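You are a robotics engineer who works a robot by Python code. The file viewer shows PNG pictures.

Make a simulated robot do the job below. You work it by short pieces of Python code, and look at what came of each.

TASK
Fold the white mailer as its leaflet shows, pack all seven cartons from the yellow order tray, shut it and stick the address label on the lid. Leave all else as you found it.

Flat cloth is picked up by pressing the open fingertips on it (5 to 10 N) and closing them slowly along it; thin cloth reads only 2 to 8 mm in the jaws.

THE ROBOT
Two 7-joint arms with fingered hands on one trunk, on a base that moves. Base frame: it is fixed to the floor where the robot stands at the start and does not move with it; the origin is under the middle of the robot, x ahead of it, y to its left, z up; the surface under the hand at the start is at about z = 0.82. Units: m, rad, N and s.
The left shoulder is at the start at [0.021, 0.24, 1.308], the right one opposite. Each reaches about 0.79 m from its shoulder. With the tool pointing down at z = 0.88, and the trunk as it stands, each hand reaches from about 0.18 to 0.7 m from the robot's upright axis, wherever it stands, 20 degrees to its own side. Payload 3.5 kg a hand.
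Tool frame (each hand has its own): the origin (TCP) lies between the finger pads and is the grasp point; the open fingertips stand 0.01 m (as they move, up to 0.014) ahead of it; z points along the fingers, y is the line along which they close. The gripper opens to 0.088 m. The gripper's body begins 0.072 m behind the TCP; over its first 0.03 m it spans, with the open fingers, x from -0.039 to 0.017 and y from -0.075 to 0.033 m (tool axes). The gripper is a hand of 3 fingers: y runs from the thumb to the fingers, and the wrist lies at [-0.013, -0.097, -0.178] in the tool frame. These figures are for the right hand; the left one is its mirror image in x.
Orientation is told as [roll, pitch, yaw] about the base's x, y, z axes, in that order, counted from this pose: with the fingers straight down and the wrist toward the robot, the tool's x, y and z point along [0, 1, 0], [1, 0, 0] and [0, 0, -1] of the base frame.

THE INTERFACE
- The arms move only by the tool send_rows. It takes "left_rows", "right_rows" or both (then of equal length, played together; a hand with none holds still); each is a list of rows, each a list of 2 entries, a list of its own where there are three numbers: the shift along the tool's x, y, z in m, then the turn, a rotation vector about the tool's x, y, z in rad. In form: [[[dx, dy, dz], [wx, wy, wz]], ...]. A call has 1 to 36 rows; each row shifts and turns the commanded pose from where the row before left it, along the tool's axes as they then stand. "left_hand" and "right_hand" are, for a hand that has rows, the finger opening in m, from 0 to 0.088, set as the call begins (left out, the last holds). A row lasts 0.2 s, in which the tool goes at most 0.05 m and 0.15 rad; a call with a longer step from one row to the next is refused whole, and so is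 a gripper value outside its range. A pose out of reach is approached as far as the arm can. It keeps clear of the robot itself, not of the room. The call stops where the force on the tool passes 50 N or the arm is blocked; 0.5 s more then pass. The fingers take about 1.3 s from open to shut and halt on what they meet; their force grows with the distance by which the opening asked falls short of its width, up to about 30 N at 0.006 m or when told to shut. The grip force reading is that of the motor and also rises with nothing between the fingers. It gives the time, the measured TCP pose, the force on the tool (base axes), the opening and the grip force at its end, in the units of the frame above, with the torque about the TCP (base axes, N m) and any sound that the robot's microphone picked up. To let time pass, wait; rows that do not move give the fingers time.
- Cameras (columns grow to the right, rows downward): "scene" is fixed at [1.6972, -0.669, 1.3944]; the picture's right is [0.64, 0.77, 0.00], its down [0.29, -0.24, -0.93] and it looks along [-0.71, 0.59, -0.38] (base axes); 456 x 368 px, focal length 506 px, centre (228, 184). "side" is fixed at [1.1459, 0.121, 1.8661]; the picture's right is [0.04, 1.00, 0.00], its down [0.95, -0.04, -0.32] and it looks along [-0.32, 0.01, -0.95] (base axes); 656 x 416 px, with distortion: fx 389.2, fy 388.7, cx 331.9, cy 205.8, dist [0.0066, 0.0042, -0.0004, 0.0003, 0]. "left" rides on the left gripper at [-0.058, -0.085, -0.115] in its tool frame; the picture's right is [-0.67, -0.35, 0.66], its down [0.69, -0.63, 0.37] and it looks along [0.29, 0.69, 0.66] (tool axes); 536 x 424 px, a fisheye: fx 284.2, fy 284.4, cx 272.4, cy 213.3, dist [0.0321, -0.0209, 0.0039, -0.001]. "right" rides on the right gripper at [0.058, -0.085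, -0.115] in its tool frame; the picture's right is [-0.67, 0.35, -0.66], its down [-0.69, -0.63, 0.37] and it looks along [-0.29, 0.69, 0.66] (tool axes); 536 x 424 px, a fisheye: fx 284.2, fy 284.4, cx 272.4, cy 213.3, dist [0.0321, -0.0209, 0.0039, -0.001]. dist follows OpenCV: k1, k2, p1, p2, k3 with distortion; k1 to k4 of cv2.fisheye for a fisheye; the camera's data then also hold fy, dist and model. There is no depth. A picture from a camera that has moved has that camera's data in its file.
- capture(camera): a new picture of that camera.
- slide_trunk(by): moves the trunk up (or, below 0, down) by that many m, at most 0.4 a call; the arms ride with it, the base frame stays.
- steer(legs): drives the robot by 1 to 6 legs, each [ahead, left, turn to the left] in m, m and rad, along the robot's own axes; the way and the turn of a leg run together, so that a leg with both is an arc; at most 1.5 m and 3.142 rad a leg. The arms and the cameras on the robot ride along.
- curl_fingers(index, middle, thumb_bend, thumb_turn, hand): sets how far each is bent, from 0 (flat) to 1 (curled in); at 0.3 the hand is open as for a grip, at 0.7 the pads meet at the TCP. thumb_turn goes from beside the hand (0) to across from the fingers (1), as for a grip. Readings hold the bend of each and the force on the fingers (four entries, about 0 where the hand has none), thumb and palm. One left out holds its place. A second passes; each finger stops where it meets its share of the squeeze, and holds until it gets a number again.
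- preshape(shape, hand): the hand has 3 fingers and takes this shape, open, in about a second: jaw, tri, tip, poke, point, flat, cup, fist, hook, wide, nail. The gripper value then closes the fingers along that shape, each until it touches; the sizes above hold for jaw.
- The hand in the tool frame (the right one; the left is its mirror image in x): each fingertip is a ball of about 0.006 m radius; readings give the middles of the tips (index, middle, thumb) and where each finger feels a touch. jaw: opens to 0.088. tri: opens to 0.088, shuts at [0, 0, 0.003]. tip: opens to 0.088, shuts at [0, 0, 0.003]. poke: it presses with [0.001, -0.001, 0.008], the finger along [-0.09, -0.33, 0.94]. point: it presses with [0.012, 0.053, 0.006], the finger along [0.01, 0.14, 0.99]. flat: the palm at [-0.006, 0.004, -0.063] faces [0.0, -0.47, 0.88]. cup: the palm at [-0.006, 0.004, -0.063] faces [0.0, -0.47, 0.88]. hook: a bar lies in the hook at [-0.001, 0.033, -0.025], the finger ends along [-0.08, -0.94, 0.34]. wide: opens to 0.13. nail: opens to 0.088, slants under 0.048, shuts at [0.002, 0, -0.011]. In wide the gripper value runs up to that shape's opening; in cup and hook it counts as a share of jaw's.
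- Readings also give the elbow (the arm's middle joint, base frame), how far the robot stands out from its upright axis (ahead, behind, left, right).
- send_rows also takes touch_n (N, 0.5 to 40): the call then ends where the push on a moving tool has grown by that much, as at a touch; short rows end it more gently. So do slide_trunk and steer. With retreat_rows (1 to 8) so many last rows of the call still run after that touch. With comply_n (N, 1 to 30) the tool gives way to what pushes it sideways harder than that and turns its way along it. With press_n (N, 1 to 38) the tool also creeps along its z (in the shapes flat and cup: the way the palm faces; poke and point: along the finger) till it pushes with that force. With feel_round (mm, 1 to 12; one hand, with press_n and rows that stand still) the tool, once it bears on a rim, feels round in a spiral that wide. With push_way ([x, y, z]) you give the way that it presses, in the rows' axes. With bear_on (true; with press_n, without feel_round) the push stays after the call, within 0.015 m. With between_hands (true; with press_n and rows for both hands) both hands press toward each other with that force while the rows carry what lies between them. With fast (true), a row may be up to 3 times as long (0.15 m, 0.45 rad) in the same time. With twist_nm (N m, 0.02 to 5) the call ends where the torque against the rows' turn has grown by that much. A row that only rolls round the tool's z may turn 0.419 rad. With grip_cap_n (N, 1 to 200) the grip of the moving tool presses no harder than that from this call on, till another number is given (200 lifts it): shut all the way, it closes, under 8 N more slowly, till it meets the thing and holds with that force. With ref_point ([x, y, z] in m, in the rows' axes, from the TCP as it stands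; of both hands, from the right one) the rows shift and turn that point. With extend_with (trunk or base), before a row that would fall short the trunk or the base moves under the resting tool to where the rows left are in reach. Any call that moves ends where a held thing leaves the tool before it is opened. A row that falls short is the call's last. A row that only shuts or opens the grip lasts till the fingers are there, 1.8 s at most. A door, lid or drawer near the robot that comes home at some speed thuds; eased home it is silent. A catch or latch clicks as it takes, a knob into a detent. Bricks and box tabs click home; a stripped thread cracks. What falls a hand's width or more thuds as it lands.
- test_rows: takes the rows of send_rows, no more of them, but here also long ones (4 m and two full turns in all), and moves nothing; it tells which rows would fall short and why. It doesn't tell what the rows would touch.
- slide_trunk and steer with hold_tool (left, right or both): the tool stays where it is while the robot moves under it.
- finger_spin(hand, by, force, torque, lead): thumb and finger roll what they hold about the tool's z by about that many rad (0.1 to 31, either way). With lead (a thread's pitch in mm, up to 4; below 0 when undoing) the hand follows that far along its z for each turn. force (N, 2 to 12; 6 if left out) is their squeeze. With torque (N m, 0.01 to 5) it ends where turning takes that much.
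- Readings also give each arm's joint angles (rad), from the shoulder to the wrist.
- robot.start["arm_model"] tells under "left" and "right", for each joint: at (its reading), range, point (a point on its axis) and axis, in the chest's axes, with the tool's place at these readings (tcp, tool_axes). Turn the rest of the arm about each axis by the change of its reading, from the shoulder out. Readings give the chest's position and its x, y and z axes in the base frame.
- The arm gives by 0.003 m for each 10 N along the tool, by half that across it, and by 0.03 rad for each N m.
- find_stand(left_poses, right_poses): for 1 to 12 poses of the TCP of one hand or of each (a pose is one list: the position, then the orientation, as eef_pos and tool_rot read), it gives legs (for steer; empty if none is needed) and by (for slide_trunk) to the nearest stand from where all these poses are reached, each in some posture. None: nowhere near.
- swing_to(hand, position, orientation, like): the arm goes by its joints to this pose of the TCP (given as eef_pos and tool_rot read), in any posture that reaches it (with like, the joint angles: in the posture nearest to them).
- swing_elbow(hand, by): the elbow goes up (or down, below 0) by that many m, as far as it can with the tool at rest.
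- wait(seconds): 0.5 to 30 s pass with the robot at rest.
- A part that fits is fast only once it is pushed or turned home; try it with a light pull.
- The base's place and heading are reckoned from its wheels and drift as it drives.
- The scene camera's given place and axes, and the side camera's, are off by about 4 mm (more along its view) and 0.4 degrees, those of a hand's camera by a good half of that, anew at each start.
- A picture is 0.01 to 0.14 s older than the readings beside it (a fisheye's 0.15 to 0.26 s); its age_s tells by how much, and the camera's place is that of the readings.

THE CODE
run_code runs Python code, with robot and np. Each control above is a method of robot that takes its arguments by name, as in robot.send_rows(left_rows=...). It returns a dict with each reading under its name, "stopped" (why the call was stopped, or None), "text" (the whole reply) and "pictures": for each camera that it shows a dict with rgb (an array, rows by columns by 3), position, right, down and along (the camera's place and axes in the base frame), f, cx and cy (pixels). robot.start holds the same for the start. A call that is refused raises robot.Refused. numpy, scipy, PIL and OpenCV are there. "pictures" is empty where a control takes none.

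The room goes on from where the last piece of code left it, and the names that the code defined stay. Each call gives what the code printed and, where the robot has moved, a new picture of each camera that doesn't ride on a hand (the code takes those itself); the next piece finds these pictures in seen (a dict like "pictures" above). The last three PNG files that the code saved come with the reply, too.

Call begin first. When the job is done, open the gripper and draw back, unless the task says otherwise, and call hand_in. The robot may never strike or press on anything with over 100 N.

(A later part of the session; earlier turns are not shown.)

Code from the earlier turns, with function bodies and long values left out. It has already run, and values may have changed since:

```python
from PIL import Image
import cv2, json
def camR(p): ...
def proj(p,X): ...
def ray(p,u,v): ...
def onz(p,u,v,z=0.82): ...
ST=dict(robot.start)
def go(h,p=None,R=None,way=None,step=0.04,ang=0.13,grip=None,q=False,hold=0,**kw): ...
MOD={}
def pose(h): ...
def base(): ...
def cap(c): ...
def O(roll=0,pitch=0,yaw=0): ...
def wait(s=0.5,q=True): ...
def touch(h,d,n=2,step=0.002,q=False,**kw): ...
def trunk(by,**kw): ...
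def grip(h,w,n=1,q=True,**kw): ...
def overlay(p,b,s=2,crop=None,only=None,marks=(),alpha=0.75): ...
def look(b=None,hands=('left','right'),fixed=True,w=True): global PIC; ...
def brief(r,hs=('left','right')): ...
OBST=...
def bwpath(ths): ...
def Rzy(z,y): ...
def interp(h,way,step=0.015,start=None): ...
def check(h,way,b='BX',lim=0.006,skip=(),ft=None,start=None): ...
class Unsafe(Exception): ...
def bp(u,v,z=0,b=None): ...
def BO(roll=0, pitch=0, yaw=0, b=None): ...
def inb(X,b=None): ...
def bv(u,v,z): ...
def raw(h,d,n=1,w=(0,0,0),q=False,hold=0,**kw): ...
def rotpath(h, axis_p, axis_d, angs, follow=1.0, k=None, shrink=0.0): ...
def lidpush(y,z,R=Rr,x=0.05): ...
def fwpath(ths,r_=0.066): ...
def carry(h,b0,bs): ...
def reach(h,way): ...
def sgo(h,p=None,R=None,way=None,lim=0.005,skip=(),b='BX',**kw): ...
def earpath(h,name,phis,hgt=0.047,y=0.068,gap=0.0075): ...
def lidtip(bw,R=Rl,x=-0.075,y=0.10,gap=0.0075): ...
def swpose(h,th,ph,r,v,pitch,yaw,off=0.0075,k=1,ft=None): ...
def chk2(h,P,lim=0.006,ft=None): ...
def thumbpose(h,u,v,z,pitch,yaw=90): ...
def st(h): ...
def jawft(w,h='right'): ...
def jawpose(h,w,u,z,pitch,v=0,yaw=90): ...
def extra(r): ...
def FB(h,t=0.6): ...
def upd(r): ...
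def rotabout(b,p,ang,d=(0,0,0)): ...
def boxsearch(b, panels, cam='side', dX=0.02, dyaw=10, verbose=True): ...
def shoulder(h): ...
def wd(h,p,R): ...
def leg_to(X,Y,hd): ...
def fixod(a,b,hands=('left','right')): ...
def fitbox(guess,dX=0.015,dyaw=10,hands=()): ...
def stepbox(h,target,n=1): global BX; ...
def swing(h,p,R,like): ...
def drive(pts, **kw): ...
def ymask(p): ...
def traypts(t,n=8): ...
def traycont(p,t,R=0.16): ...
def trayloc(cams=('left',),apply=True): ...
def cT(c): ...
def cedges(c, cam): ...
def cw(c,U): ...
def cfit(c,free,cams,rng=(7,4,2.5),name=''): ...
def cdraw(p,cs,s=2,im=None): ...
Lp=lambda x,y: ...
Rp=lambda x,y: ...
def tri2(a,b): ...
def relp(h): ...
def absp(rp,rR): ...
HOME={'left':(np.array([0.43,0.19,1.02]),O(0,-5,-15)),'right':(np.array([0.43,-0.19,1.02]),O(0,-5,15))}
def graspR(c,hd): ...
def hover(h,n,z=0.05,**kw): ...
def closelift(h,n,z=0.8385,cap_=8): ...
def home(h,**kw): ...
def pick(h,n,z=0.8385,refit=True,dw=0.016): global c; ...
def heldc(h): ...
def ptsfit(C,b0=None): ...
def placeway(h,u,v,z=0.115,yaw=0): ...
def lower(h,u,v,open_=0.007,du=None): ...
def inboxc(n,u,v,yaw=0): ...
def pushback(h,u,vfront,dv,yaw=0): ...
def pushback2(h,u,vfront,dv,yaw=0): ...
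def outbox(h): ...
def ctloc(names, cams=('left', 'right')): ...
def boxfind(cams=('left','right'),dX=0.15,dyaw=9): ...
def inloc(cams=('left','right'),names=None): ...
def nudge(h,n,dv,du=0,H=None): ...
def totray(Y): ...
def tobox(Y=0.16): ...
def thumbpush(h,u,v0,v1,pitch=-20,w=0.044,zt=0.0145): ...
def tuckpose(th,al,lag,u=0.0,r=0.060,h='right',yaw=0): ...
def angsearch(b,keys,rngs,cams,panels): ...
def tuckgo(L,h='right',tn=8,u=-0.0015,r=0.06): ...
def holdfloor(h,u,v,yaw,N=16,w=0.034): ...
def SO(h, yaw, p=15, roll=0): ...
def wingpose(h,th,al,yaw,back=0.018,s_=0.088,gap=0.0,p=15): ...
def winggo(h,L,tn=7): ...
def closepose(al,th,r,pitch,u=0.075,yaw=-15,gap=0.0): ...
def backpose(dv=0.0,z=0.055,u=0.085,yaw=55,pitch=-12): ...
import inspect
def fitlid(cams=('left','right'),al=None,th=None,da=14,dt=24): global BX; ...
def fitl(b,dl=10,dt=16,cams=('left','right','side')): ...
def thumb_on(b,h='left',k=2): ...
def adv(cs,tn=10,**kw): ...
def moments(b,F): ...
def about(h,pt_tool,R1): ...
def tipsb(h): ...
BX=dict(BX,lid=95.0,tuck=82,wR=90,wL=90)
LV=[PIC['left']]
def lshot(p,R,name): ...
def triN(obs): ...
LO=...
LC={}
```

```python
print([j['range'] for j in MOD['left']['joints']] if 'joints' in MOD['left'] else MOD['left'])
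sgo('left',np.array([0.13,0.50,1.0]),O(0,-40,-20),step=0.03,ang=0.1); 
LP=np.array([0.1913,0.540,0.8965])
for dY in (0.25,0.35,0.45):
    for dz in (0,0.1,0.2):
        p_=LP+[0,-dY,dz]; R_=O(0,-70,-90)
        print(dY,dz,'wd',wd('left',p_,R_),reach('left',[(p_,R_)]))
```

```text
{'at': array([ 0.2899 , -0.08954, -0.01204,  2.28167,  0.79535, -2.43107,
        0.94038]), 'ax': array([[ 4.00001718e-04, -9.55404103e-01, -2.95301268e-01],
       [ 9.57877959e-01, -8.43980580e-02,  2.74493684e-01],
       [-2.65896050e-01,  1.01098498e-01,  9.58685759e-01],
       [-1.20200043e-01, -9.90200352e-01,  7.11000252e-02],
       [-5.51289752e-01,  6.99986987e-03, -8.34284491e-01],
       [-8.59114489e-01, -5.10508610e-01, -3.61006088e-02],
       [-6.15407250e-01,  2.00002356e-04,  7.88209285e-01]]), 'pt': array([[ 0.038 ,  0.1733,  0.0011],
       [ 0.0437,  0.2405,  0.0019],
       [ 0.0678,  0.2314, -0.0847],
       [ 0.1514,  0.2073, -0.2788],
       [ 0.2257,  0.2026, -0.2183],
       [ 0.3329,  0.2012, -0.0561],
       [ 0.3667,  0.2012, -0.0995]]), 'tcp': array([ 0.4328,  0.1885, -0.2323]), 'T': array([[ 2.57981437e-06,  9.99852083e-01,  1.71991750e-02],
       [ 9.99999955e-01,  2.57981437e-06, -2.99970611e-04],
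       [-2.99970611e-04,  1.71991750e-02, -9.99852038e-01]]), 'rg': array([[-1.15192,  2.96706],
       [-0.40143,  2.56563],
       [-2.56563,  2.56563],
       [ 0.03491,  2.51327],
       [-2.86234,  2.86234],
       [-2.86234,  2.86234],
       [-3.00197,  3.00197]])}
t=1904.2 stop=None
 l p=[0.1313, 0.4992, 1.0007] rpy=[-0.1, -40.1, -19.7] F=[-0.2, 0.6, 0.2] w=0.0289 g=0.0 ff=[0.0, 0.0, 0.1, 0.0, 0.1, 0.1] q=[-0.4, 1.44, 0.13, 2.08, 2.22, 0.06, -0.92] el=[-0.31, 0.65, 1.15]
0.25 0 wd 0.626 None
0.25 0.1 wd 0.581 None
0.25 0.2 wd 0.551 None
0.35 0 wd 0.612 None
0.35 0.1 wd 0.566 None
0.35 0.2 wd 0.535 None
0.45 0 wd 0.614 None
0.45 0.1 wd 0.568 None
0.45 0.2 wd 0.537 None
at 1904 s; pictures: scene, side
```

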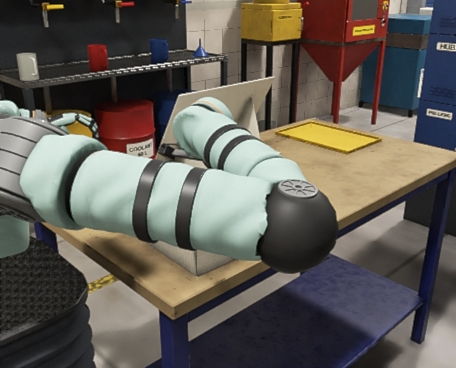

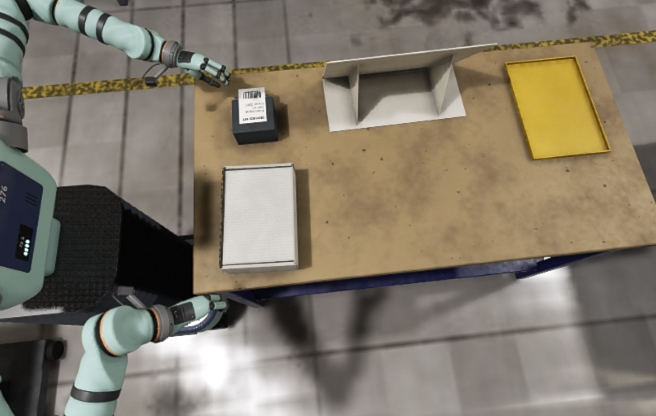

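```python
OBST['disp']=([0.131,0.41,0.8203],[0.252,0.519,0.897]); OBST['bar']=([0.141,0.515,0.892],[0.243,0.527,0.8965])
pr,Rr=pose('right'); sgo('right',pr+[0,0,0.10],Rr,q=True)
pl,Rl=pose('left'); sgo('left',pl+[0,-0.08,0.08],O(0,-35,-30),q=True)
BS0=base(); print(BS0)
drive([(BS0[0],BS0[1]+0.33,0)])
trunk(-0.09)
look(BX)
```

```text
[-0.319   0.1136 -0.0018]
t=1910 base [-0.318  0.443] -0.4 None []
t=1911.6 stop=None
 l p=[0.1424, 0.7482, 0.9693] rpy=[-1.6, -33.0, -29.8] F=[0.3, -0.5, -0.3] w=0.0289 g=0.1 ff=[0.0, 0.0, 0.1, 0.1, 0.1, 0.1] q=[-1.19, 1.74, 1.13, 2.26, 2.73, 0.04, -1.09] el=[-0.25, 0.98, 1.17]
 r p=[0.1083, 0.2504, 1.0303] rpy=[-0.5, -5.0, 14.6] F=[0.4, 0.3, 0.6] w=0.0307 g=0.0 ff=[0.0, 0.1, 0.0, 0.0, 0.1, 0.1] q=[1.48, 1.57, -0.75, 2.48, 1.84, -1.59, 1.59] el=[-0.09, -0.06, 1.16]
chest [-0.278  0.445  1.086] [ 0.976 -0.006 -0.219] [-0.167, 0.288] [0.493, 0.254, 0.603, 0.56] elbows [-0.24591578  0.97561971  1.1689    ] [-0.09385637 -0.056031    1.1592    ]
at 1912 s; pictures: scene, side, fixed.png, left.png, right.png
```

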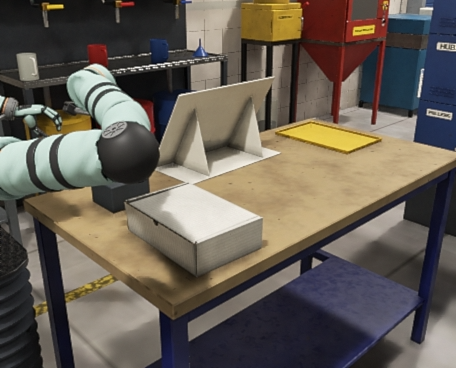

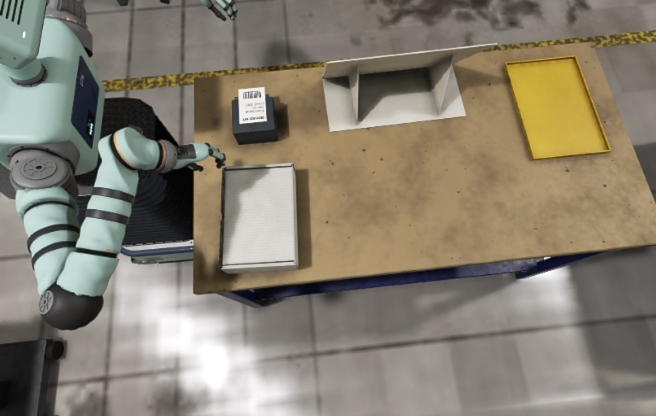

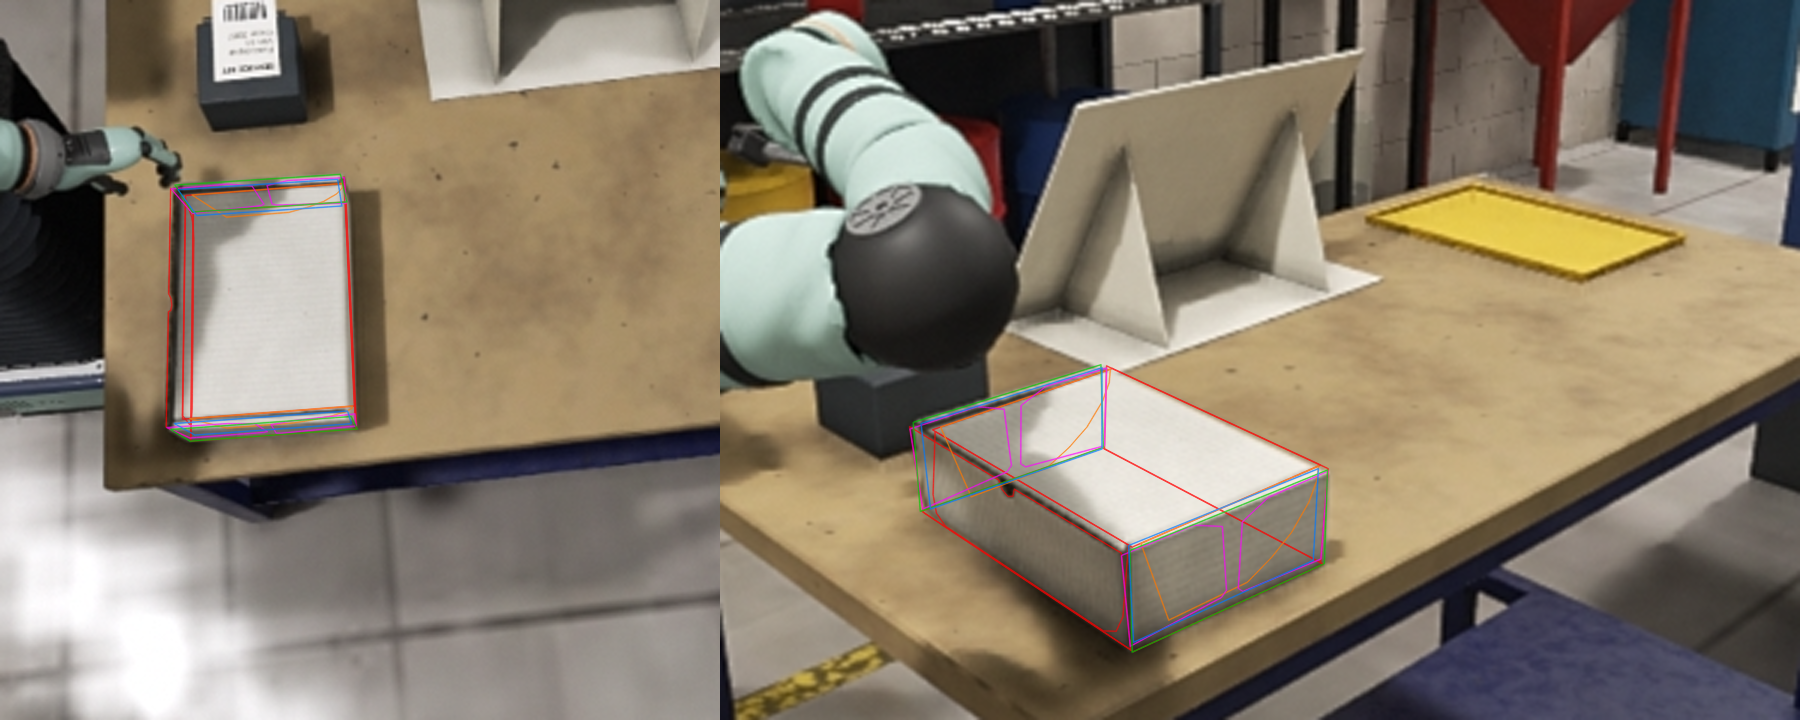

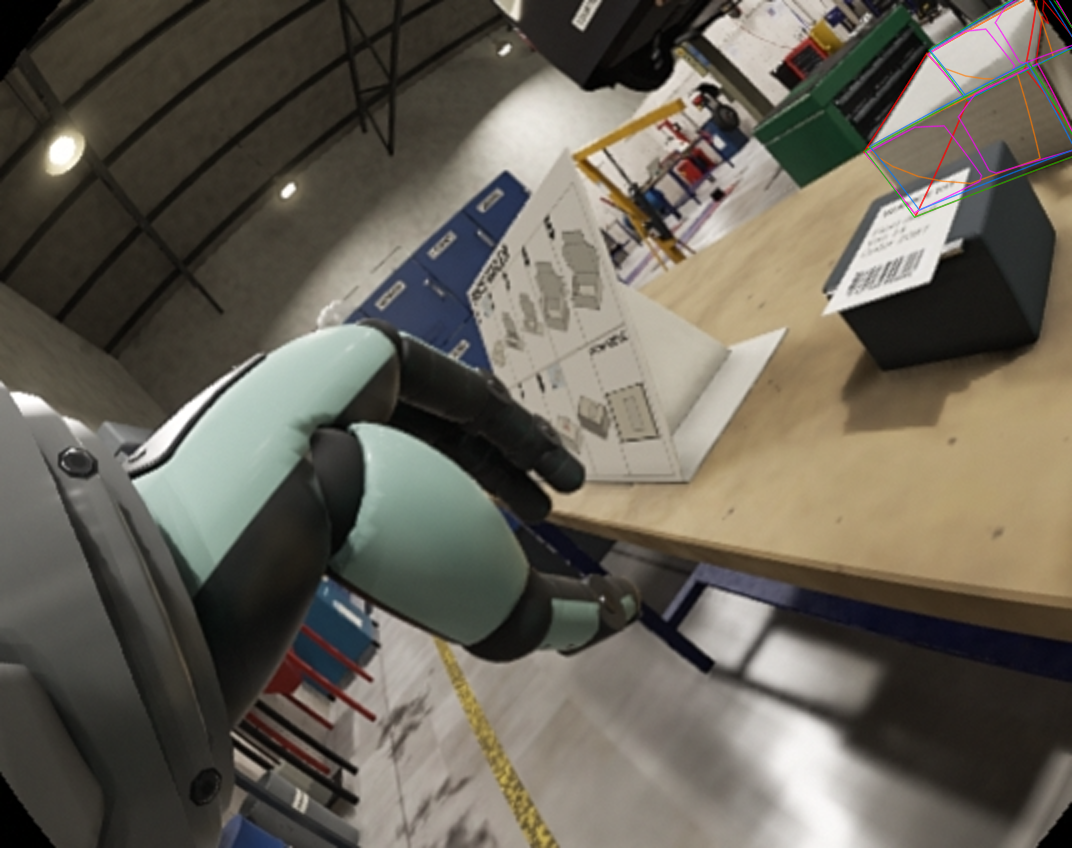

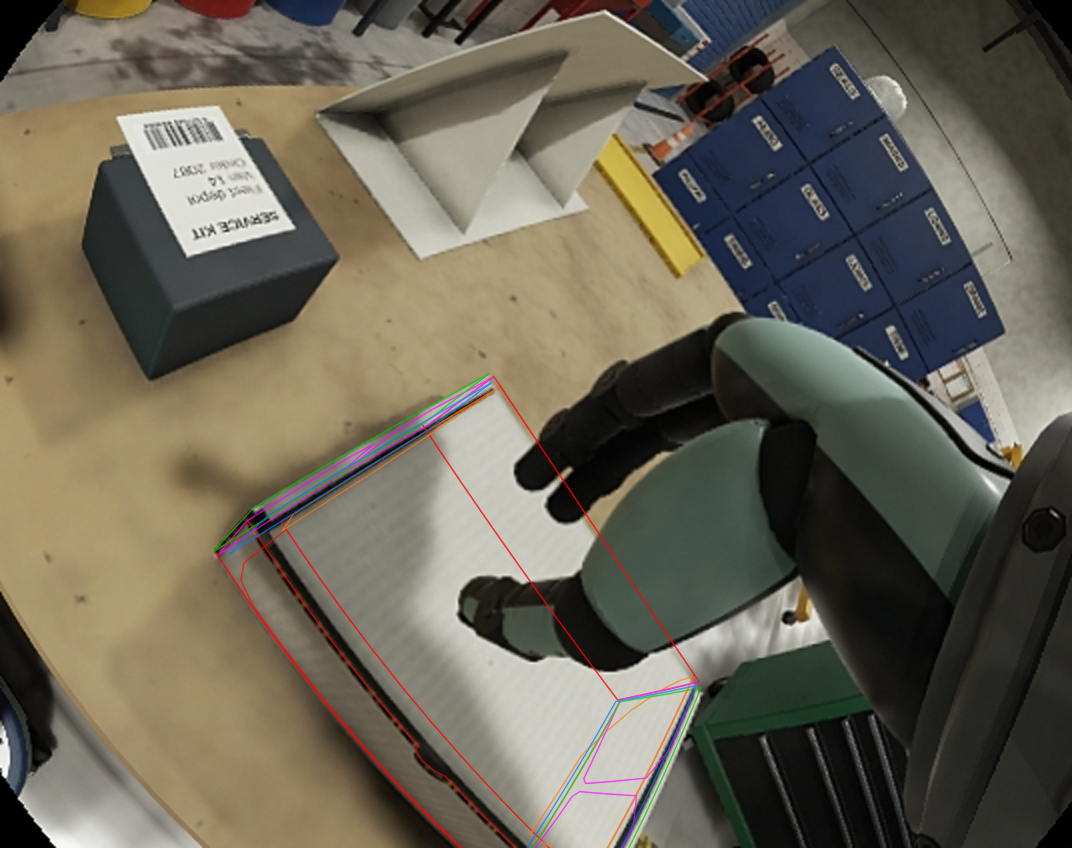

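```python
w_=[(np.array([0.27,0.80,0.97]),O(0,-30,-35)),(np.array([0.36,0.76,0.93]),O(0,-28,-35))]
print(reach('left',w_),check('left',w_,lim=0.03),wd('left',*w_[-1]))
```

```text
None {} 0.539
at 1912 s; pictures: scene, side
```

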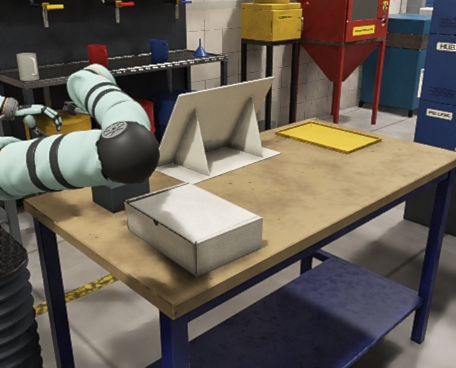

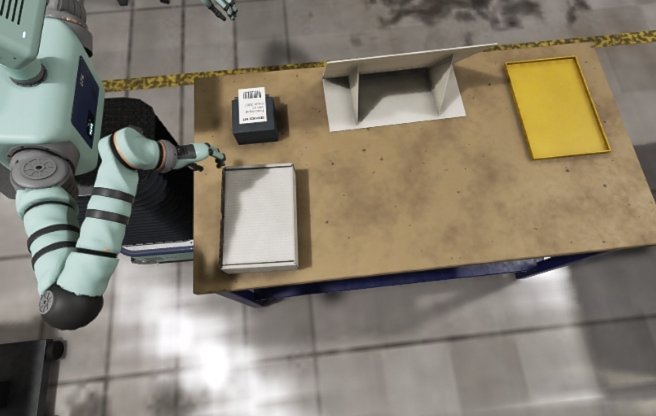

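```python
sgo('left',way=w_,step=0.03,ang=0.1); wait(0.8); LF=cap('left')
Image.fromarray(overlay(LF,None,2)).save('left.png')
```

```text
t=1914.6 stop=None
 l p=[0.3599, 0.759, 0.9299] rpy=[-0.3, -27.9, -35.1] F=[-0.1, 0.2, 1.1] w=0.0289 g=0.1 ff=[0.0, 0.0, 0.1, 0.0, 0.0, 0.0] q=[1.1, 1.31, -0.84, 1.41, 2.21, -0.56, -0.5] el=[-0.06, 0.93, 1.06]
at 1915 s; pictures: scene, side, left.png
```

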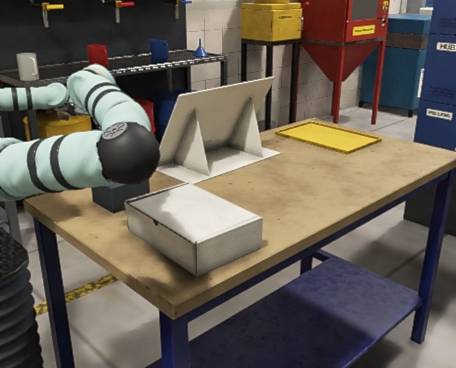

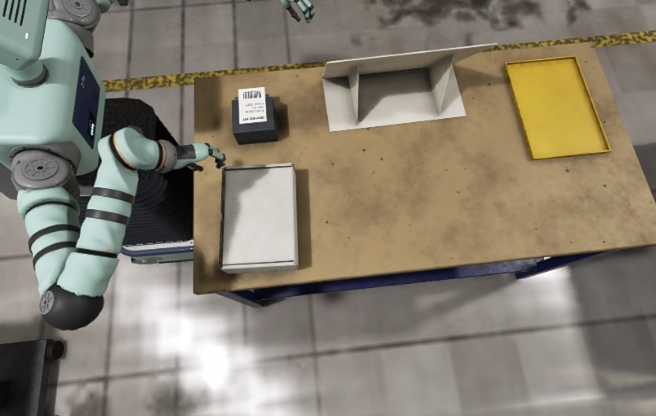

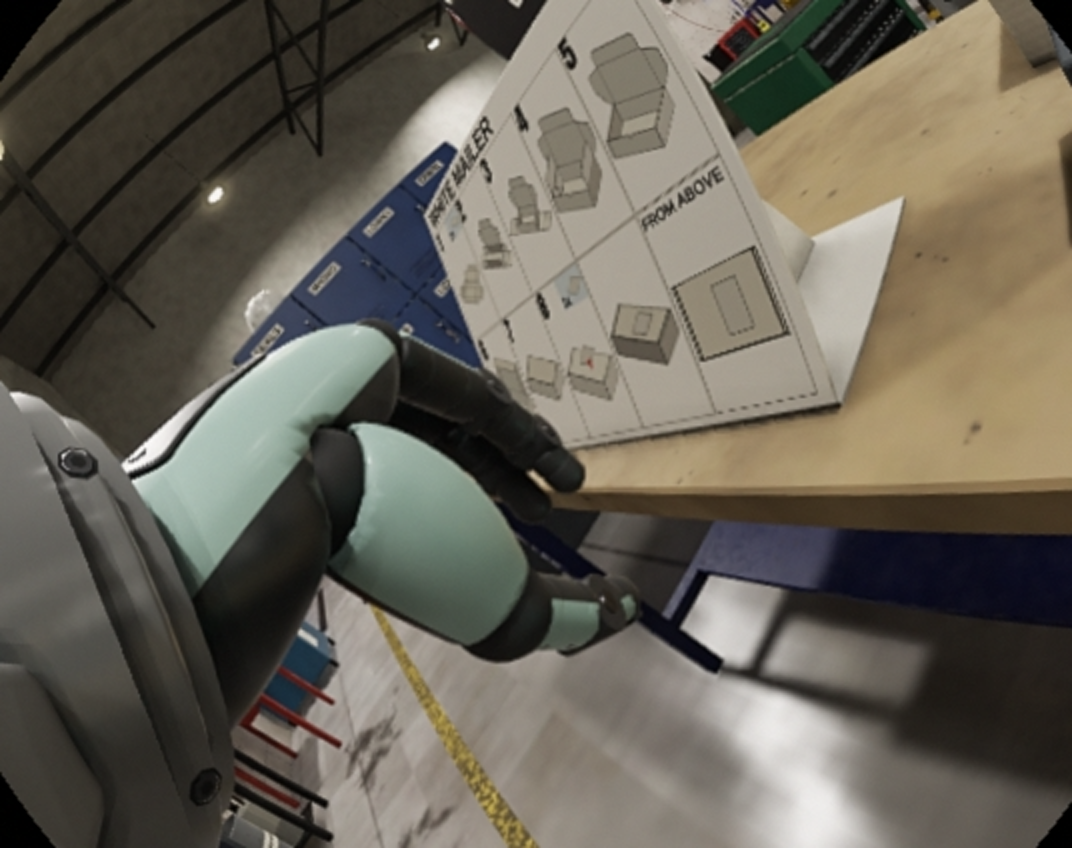

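```python
# plane of the sheet from its corners' rays: use homography on undistorted rays
def nray(P_,u,v):
    d=ray(P_,(u+0.5)/2-0.5,(v+0.5)/2-0.5); c_=camR(P_)@d; return c_[:2]/c_[2]
src=np.float32([nray(LF,*q) for q in [(672,287),(755,246),(789,333),(703,361)]])
dst=np.float32([[-0.141,0.095],[0.141,0.095],[0.141,-0.095],[-0.141,-0.095]])
Hh=cv2.getPerspectiveTransform(dst,src)
def rect(x0,x1,y0,y1,s):
    gx,gy=np.meshgrid(np.arange(x0,x1,1/s),np.arange(y1,y0,-1/s)); q=np.stack([gx,gy,np.ones_like(gx)],-1)@Hh.T; q=q/q[...,2:]
    uv=proj(LF,LF['position']+q@camR(LF)).astype(np.float32); return cv2.remap(LF['rgb'],uv[...,0],uv[...,1],cv2.INTER_CUBIC)
Image.fromarray(rect(-0.2,0.2,-0.15,0.15,2500)).save('z.png')
Image.fromarray(rect(-1.0,0.25,-0.3,0.4,1200)).save('z2.png')
```

```text
at 1915 s; pictures: z.png, z2.png
```

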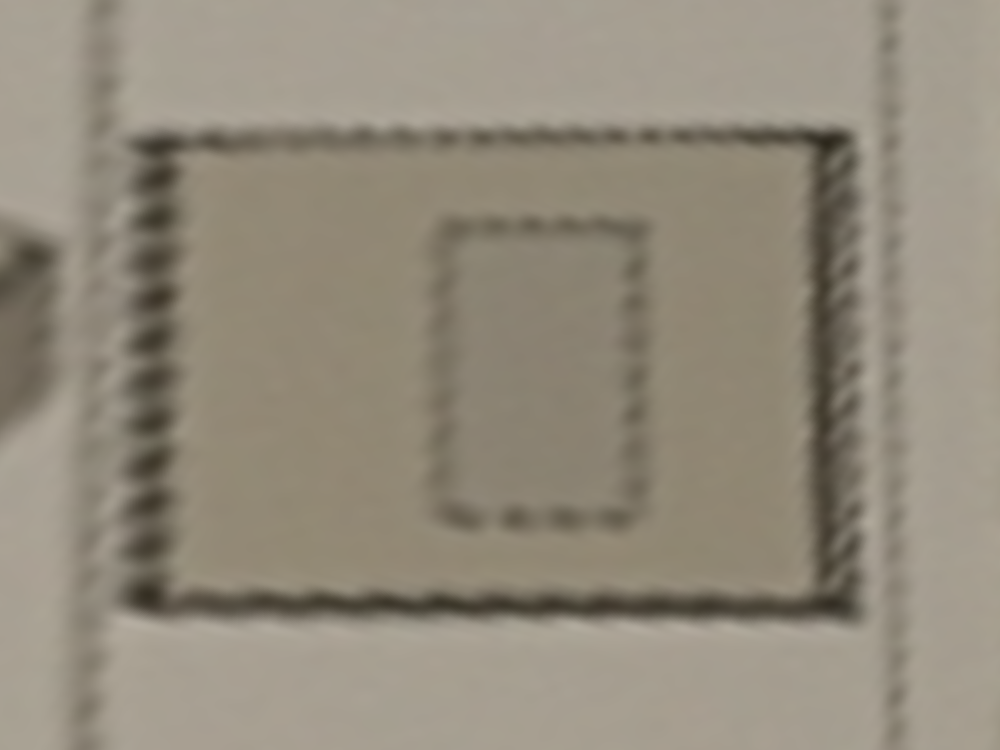

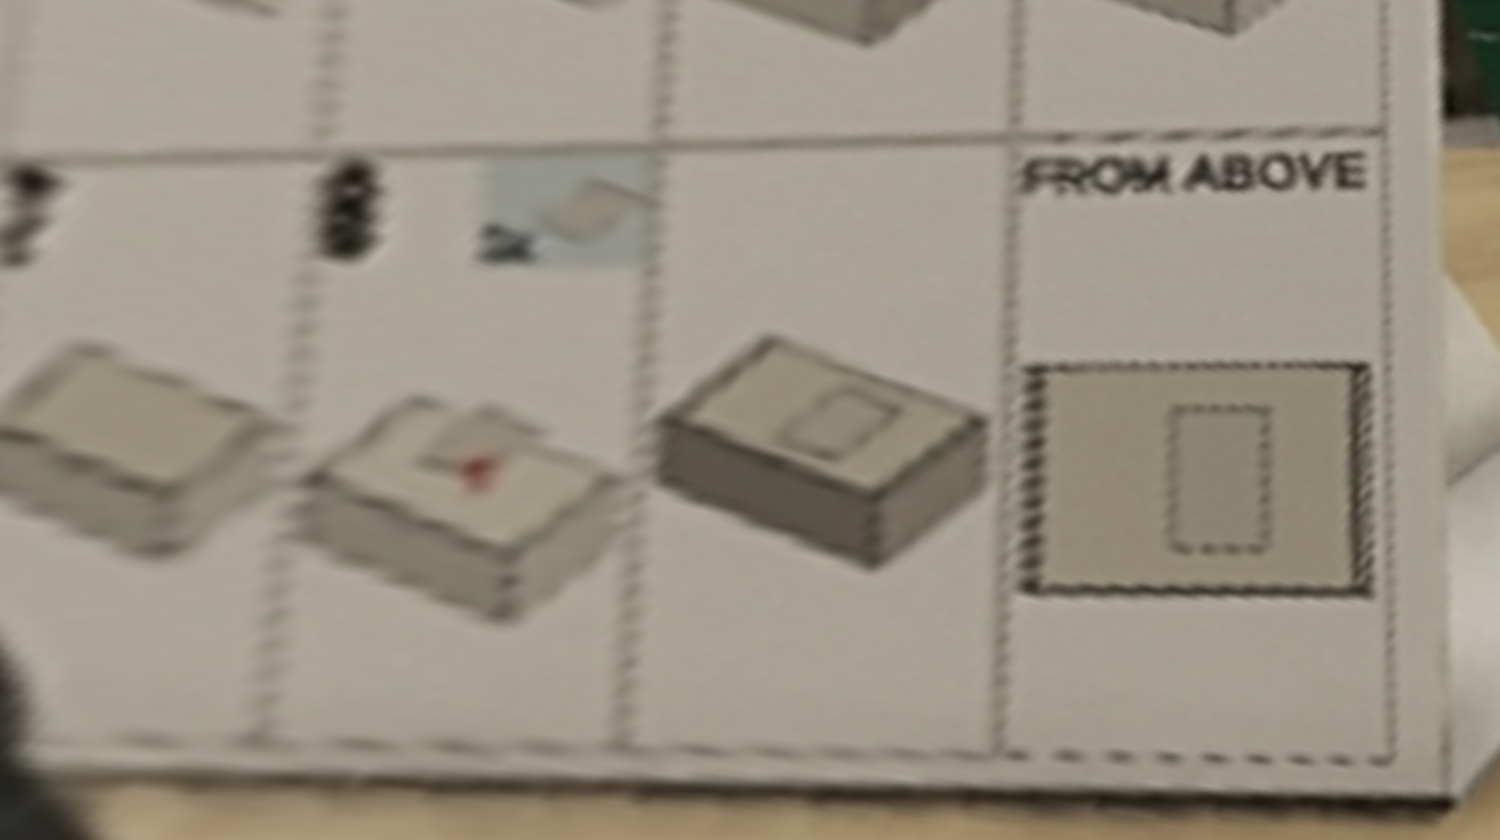

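```python
RL=O(0,-70,-89.5)
w_=[(np.array([0.26,0.76,0.97]),O(0,-40,-50)),(np.array([0.20,0.67,0.94]),O(0,-58,-75)),(LP+np.array([0,0.055,0.008]),RL)]
print(check('left',w_+[(LP,RL)],lim=0.025),reach('left',w_+[(LP,RL)]))
sgo('left',way=w_,step=0.025,ang=0.1)
def labov(P_,pts,s=2,crop=None):
    return overlay(P_,None,s,crop,marks=pts)
wait(0.6); PL=cap('left'); PR=cap('right'); mk=[LC[k] for k in ('TL','TR','BR','BL','barR')]
Image.fromarray(labov(PL,mk)).save('left.png'); Image.fromarray(labov(PR,mk,4,(0,0,260,200))).save('right.png')
```

```text
{'cam/table': 13, 'idxT/bar': 12, 'midT/bar': 14, 'idxT/disp': 14, 'midT/disp': 16, 'thmT/disp': 20, 'thmT/bar': 19} None
t=1918.8 stop=None
 l p=[0.1927, 0.5921, 0.9063] rpy=[0.1, -69.8, -89.6] F=[-0.1, 0.1, -0.9] w=0.0289 g=0.2 ff=[0.0, 0.0, 0.1, 0.1, 0.1, 0.1] q=[0.6, 0.43, 0.1, 1.41, 2.78, -1.77, -0.8] el=[-0.08, 0.79, 0.83]
at 1919 s; pictures: scene, side, left.png, right.png
```

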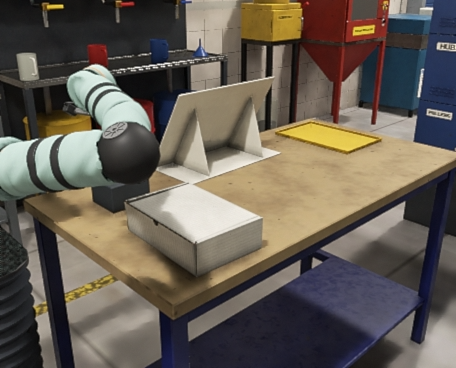

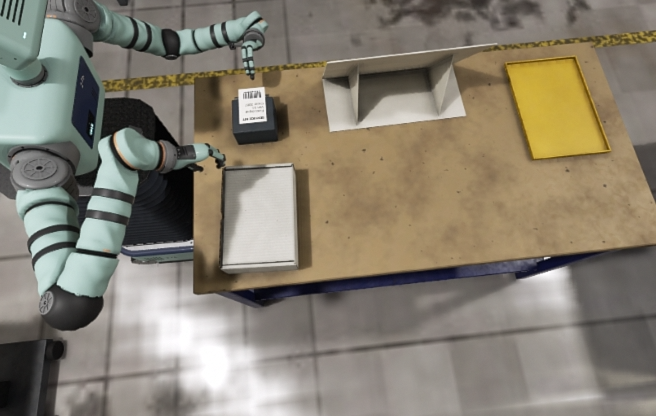

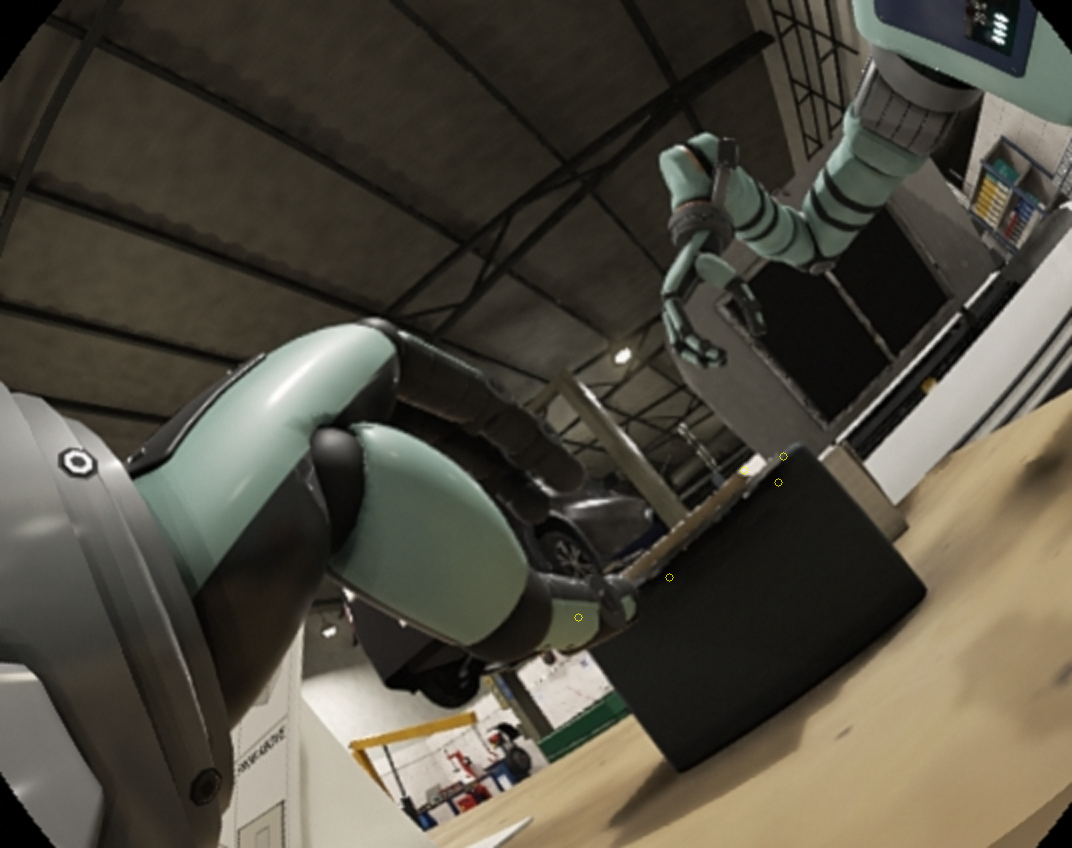

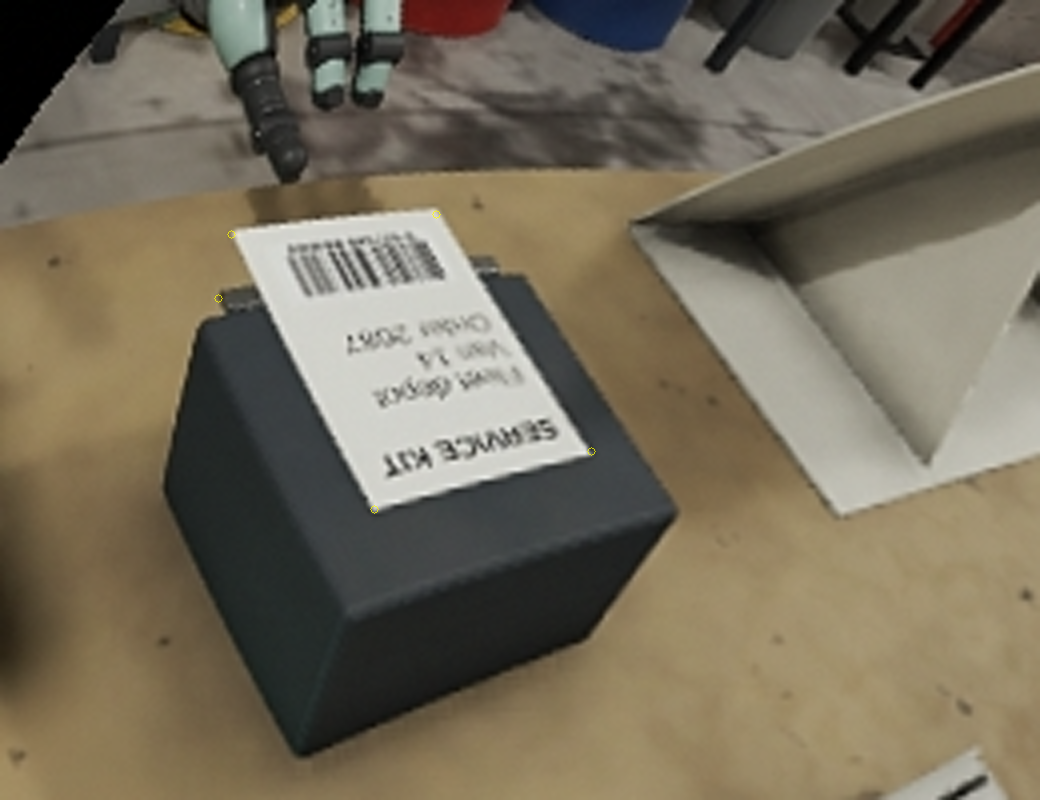

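```python
LP=np.array([0.1913,0.5385,0.8972])
r=go('left',LP+np.array([0,0.025,0.0]),RL,step=0.01,q=True)
r=go('left',LP,RL,step=0.004,touch_n=2.5)
pl,Rl=pose('left'); print(pl-LP)
if not r['stopped'] and np.linalg.norm(pl-LP)>0.001: go('left',LP,RL,step=0.004)
wait(0.6); PL=cap('left'); PR=cap('right')
Image.fromarray(labov(PL,mk,4,(200,170,460,370))).save('left.png'); Image.fromarray(labov(PR,mk,4,(0,0,260,200))).save('right.png')
print([np.round(pl+Rl@np.array(t),4) for t in ST['left_fingertips']])
```

```text
t=1923.3 stop=None
 l p=[0.1919, 0.5385, 0.8957] rpy=[-0.2, -69.9, -89.7] F=[-0.1, -0.6, -0.1] w=0.0289 g=0.1 ff=[0.0, 0.0, 0.1, 0.0, 0.0, 0.0] q=[0.61, 0.32, 0.04, 1.43, 2.65, -1.68, -0.85] el=[-0.08, 0.76, 0.82]
[ 5.60419193e-04 -3.59144767e-05 -1.50000000e-03]
t=1923.8 stop=None
 l p=[0.1919, 0.5391, 0.8978] rpy=[0.9, -70.0, -90.1] F=[-1.2, -0.5, 0.1] w=0.0289 g=0.1 ff=[0.0, 0.0, 0.0, 0.0, 0.1, 0.0] q=[0.61, 0.32, 0.05, 1.44, 2.65, -1.68, -0.85] el=[-0.08, 0.76, 0.82]
[array([0.1876, 0.5278, 0.9137]), array([0.2018, 0.5279, 0.9151]), array([0.1915, 0.5436, 0.8737])]
at 1924 s; pictures: scene, side, left.png, right.png
```

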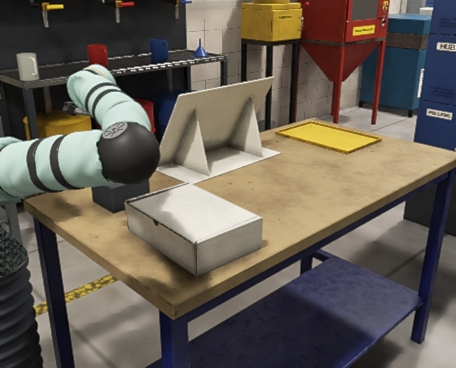

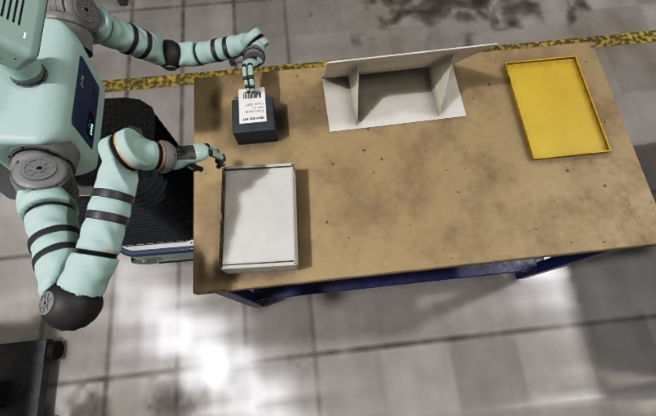

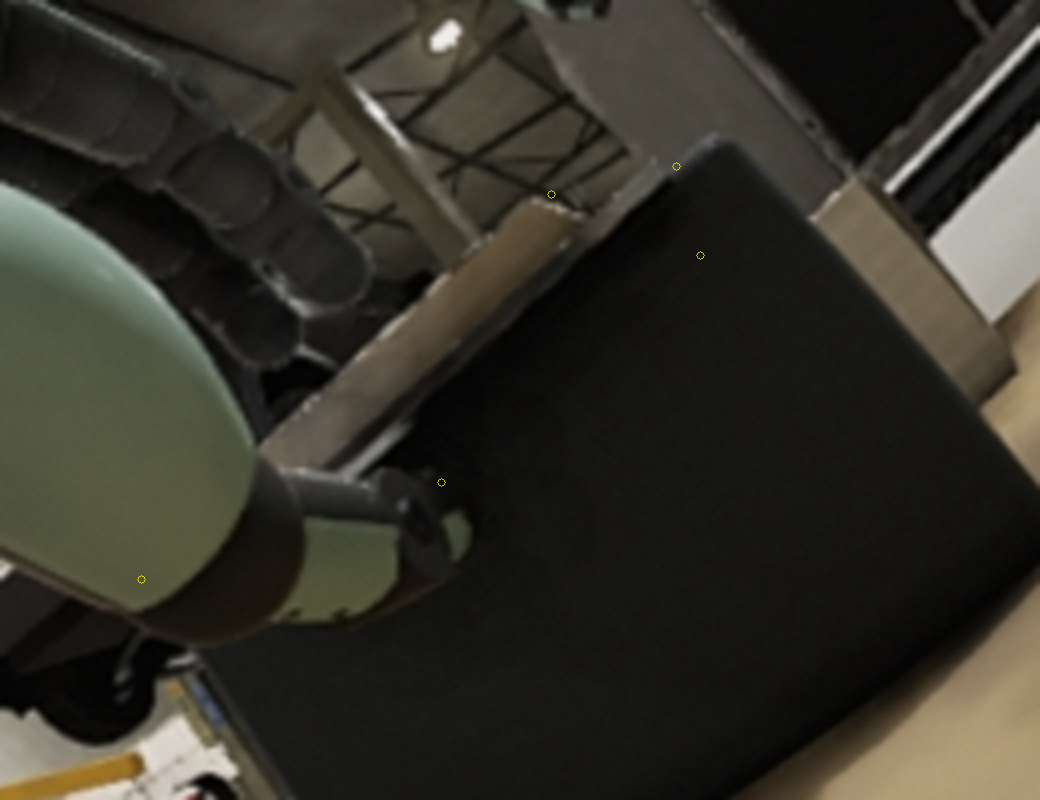

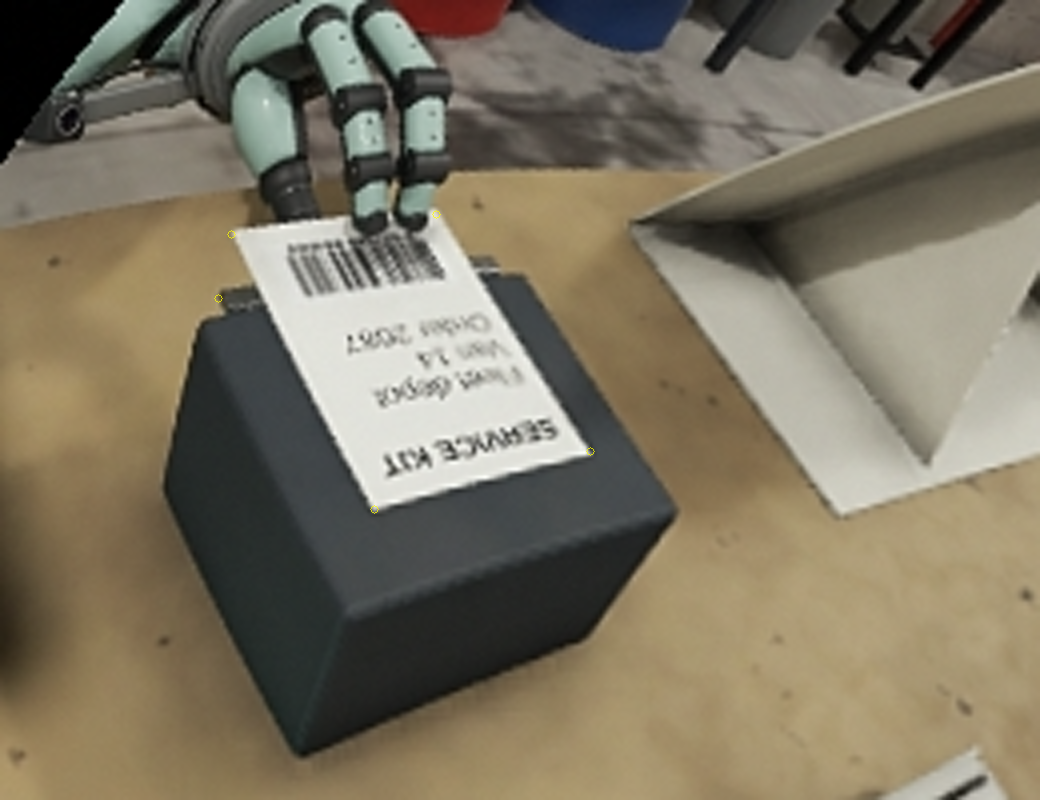

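```python
r=grip('left',0.010,grip_cap_n=12); brief(r,('left',))
r=grip('left',0.0,grip_cap_n=12); brief(r,('left',)); print(ST['left_touch'],ST['left_fingertips'],FB('left'))
wait(0.5); PL=cap('left'); PR=cap('right')
Image.fromarray(labov(PL,mk,4,(200,170,460,370))).save('left.png'); Image.fromarray(labov(PR,mk,4,(0,0,260,200))).save('right.png')
```

```text
t=1925.6 stop=None
 l p=[0.192, 0.539, 0.8978] rpy=[0.6, -70.1, -90.1] F=[-0.3, -0.1, -0.6] w=0.0104 g=0.0 ff=[0.0, 0.0, 0.0, 0.1, 0.0, 0.1] q=[0.61, 0.32, 0.05, 1.44, 2.65, -1.68, -0.85] el=[-0.08, 0.76, 0.82]
t=1926.5 stop=None
 l p=[0.1919, 0.539, 0.8979] rpy=[0.7, -70.2, -90.2] F=[0.5, -0.2, 0.9] w=0.0003 g=11.8 ff=[1.4, 1.8, 0.0, 0.0, 2.9, 0.0] q=[0.61, 0.32, 0.05, 1.44, 2.65, -1.68, -0.85] el=[-0.08, 0.76, 0.82]
[[-0.005, 0.0001, 0.0046], [0.0085, 0.0004, 0.0052], [0.0008, -0.0027, -0.0023]] [[-0.0052, 0.0046, 0.0024], [0.0096, 0.0046, 0.0036], [-0.0006, -0.0057, 0.0032]] [ 0.1 -0.1  0.7]
at 1928 s; pictures: scene, side, left.png, right.png
```

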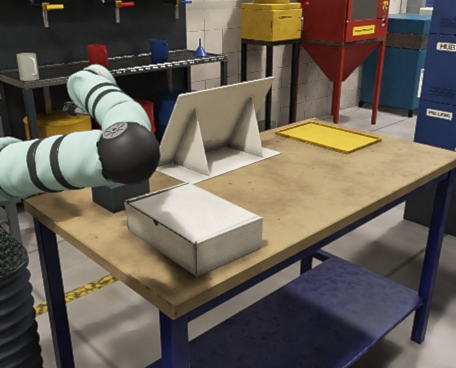

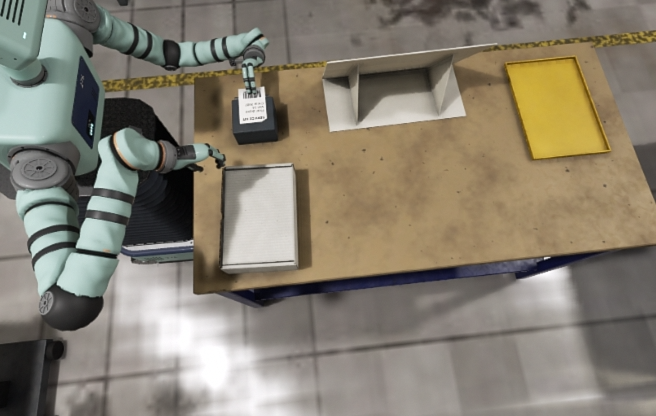

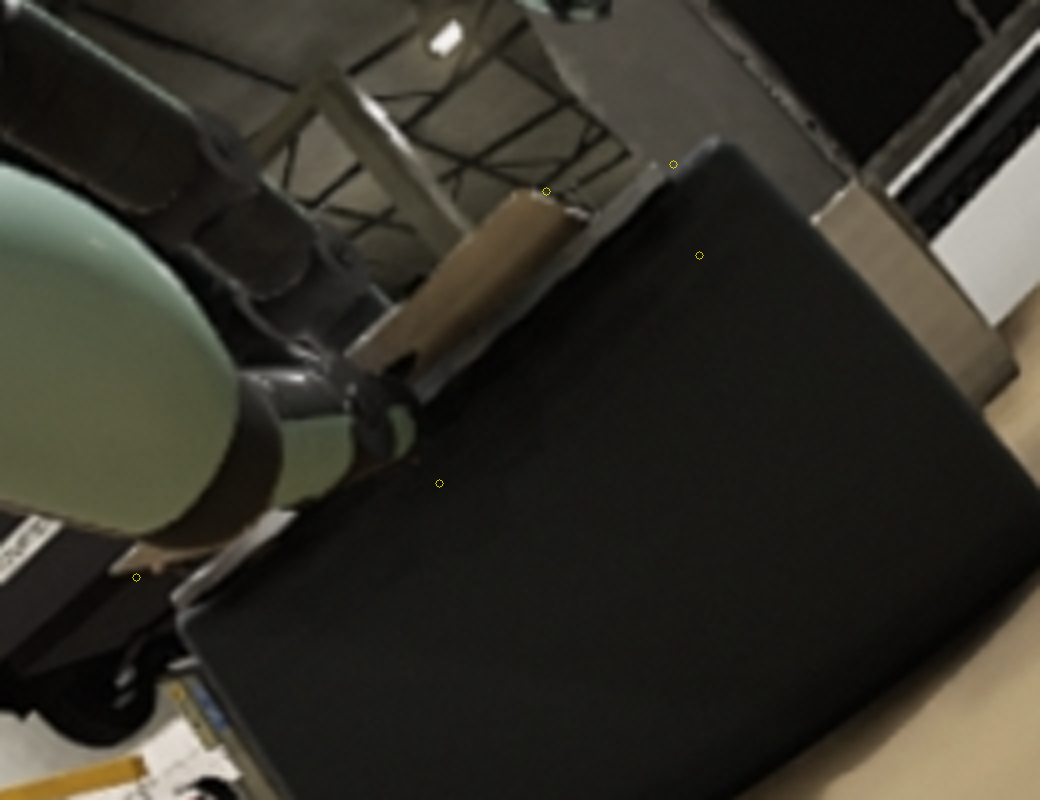

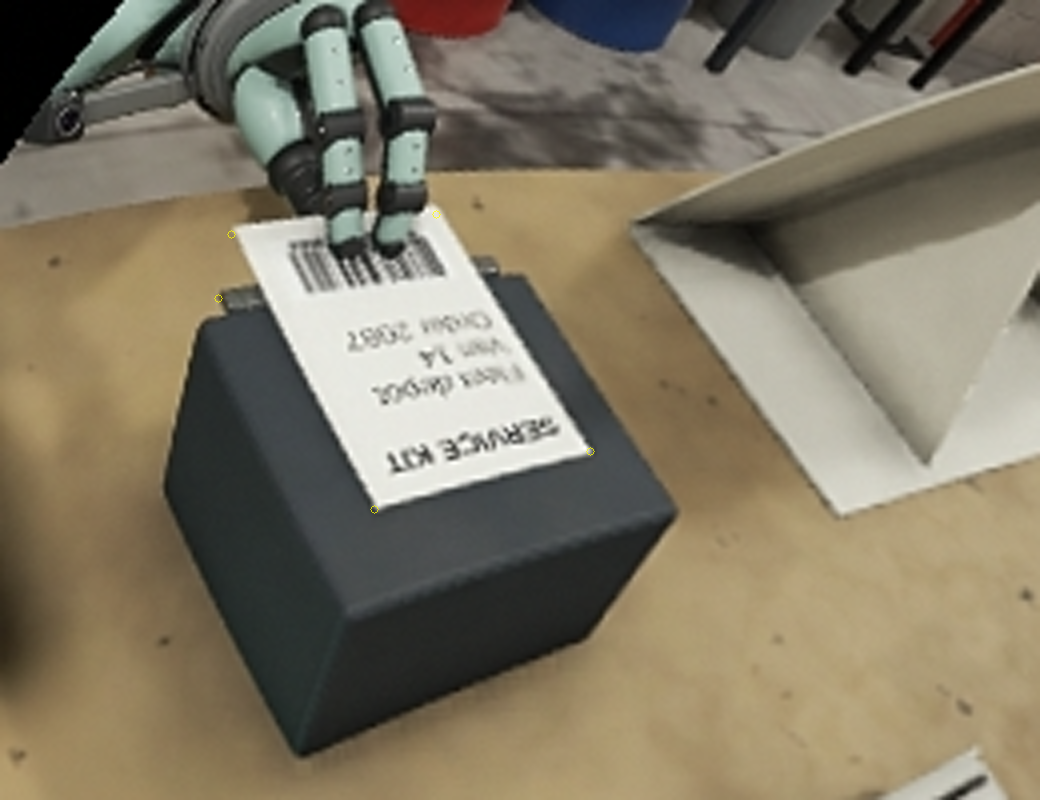

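```python
r=grip('left',0.0,n=3,grip_cap_n=30); brief(r,('left',))
def lshow():
    global PL,PR
    wait(0.5); PL=cap('left'); PR=cap('right')
    Image.fromarray(labov(PL,mk,4,(200,170,460,370))).save('left.png'); Image.fromarray(labov(PR,mk,4,(0,0,260,200))).save('right.png')
for i in range(3):
    r=touch('left',[0,0.0,0.004],n=5,step=0.002,q=True); print(r['stopped'],FB('left'),ST['left_finger forces'],ST['left_gripper_width'],extra(r))
lshow()
```

```text
t=1928.3 stop=None
 l p=[0.1919, 0.5386, 0.8983] rpy=[0.9, -70.5, -90.1] F=[-0.3, -0.1, 1.1] w=0.0003 g=29.9 ff=[16.8, 12.8, 0.0, 0.0, 27.8, 0.1] q=[0.61, 0.32, 0.05, 1.44, 2.65, -1.68, -0.85] el=[-0.08, 0.76, 0.82]
None [ 0.4 -0.   1.1] [17.6, 11.8, 0.0, 0.0, 28.1, 0.1] 0.0003 []
None [ 0.7 -0.1  0.6] [17.2, 10.5, 0.0, 0.0, 27.4, 0.0] 0.0003 []
None [ 0.6 -0.1  0.8] [17.2, 10.2, 0.0, 0.1, 27.1, 0.0] 0.0003 []
at 1933 s; pictures: scene, side, left.png, right.png
```

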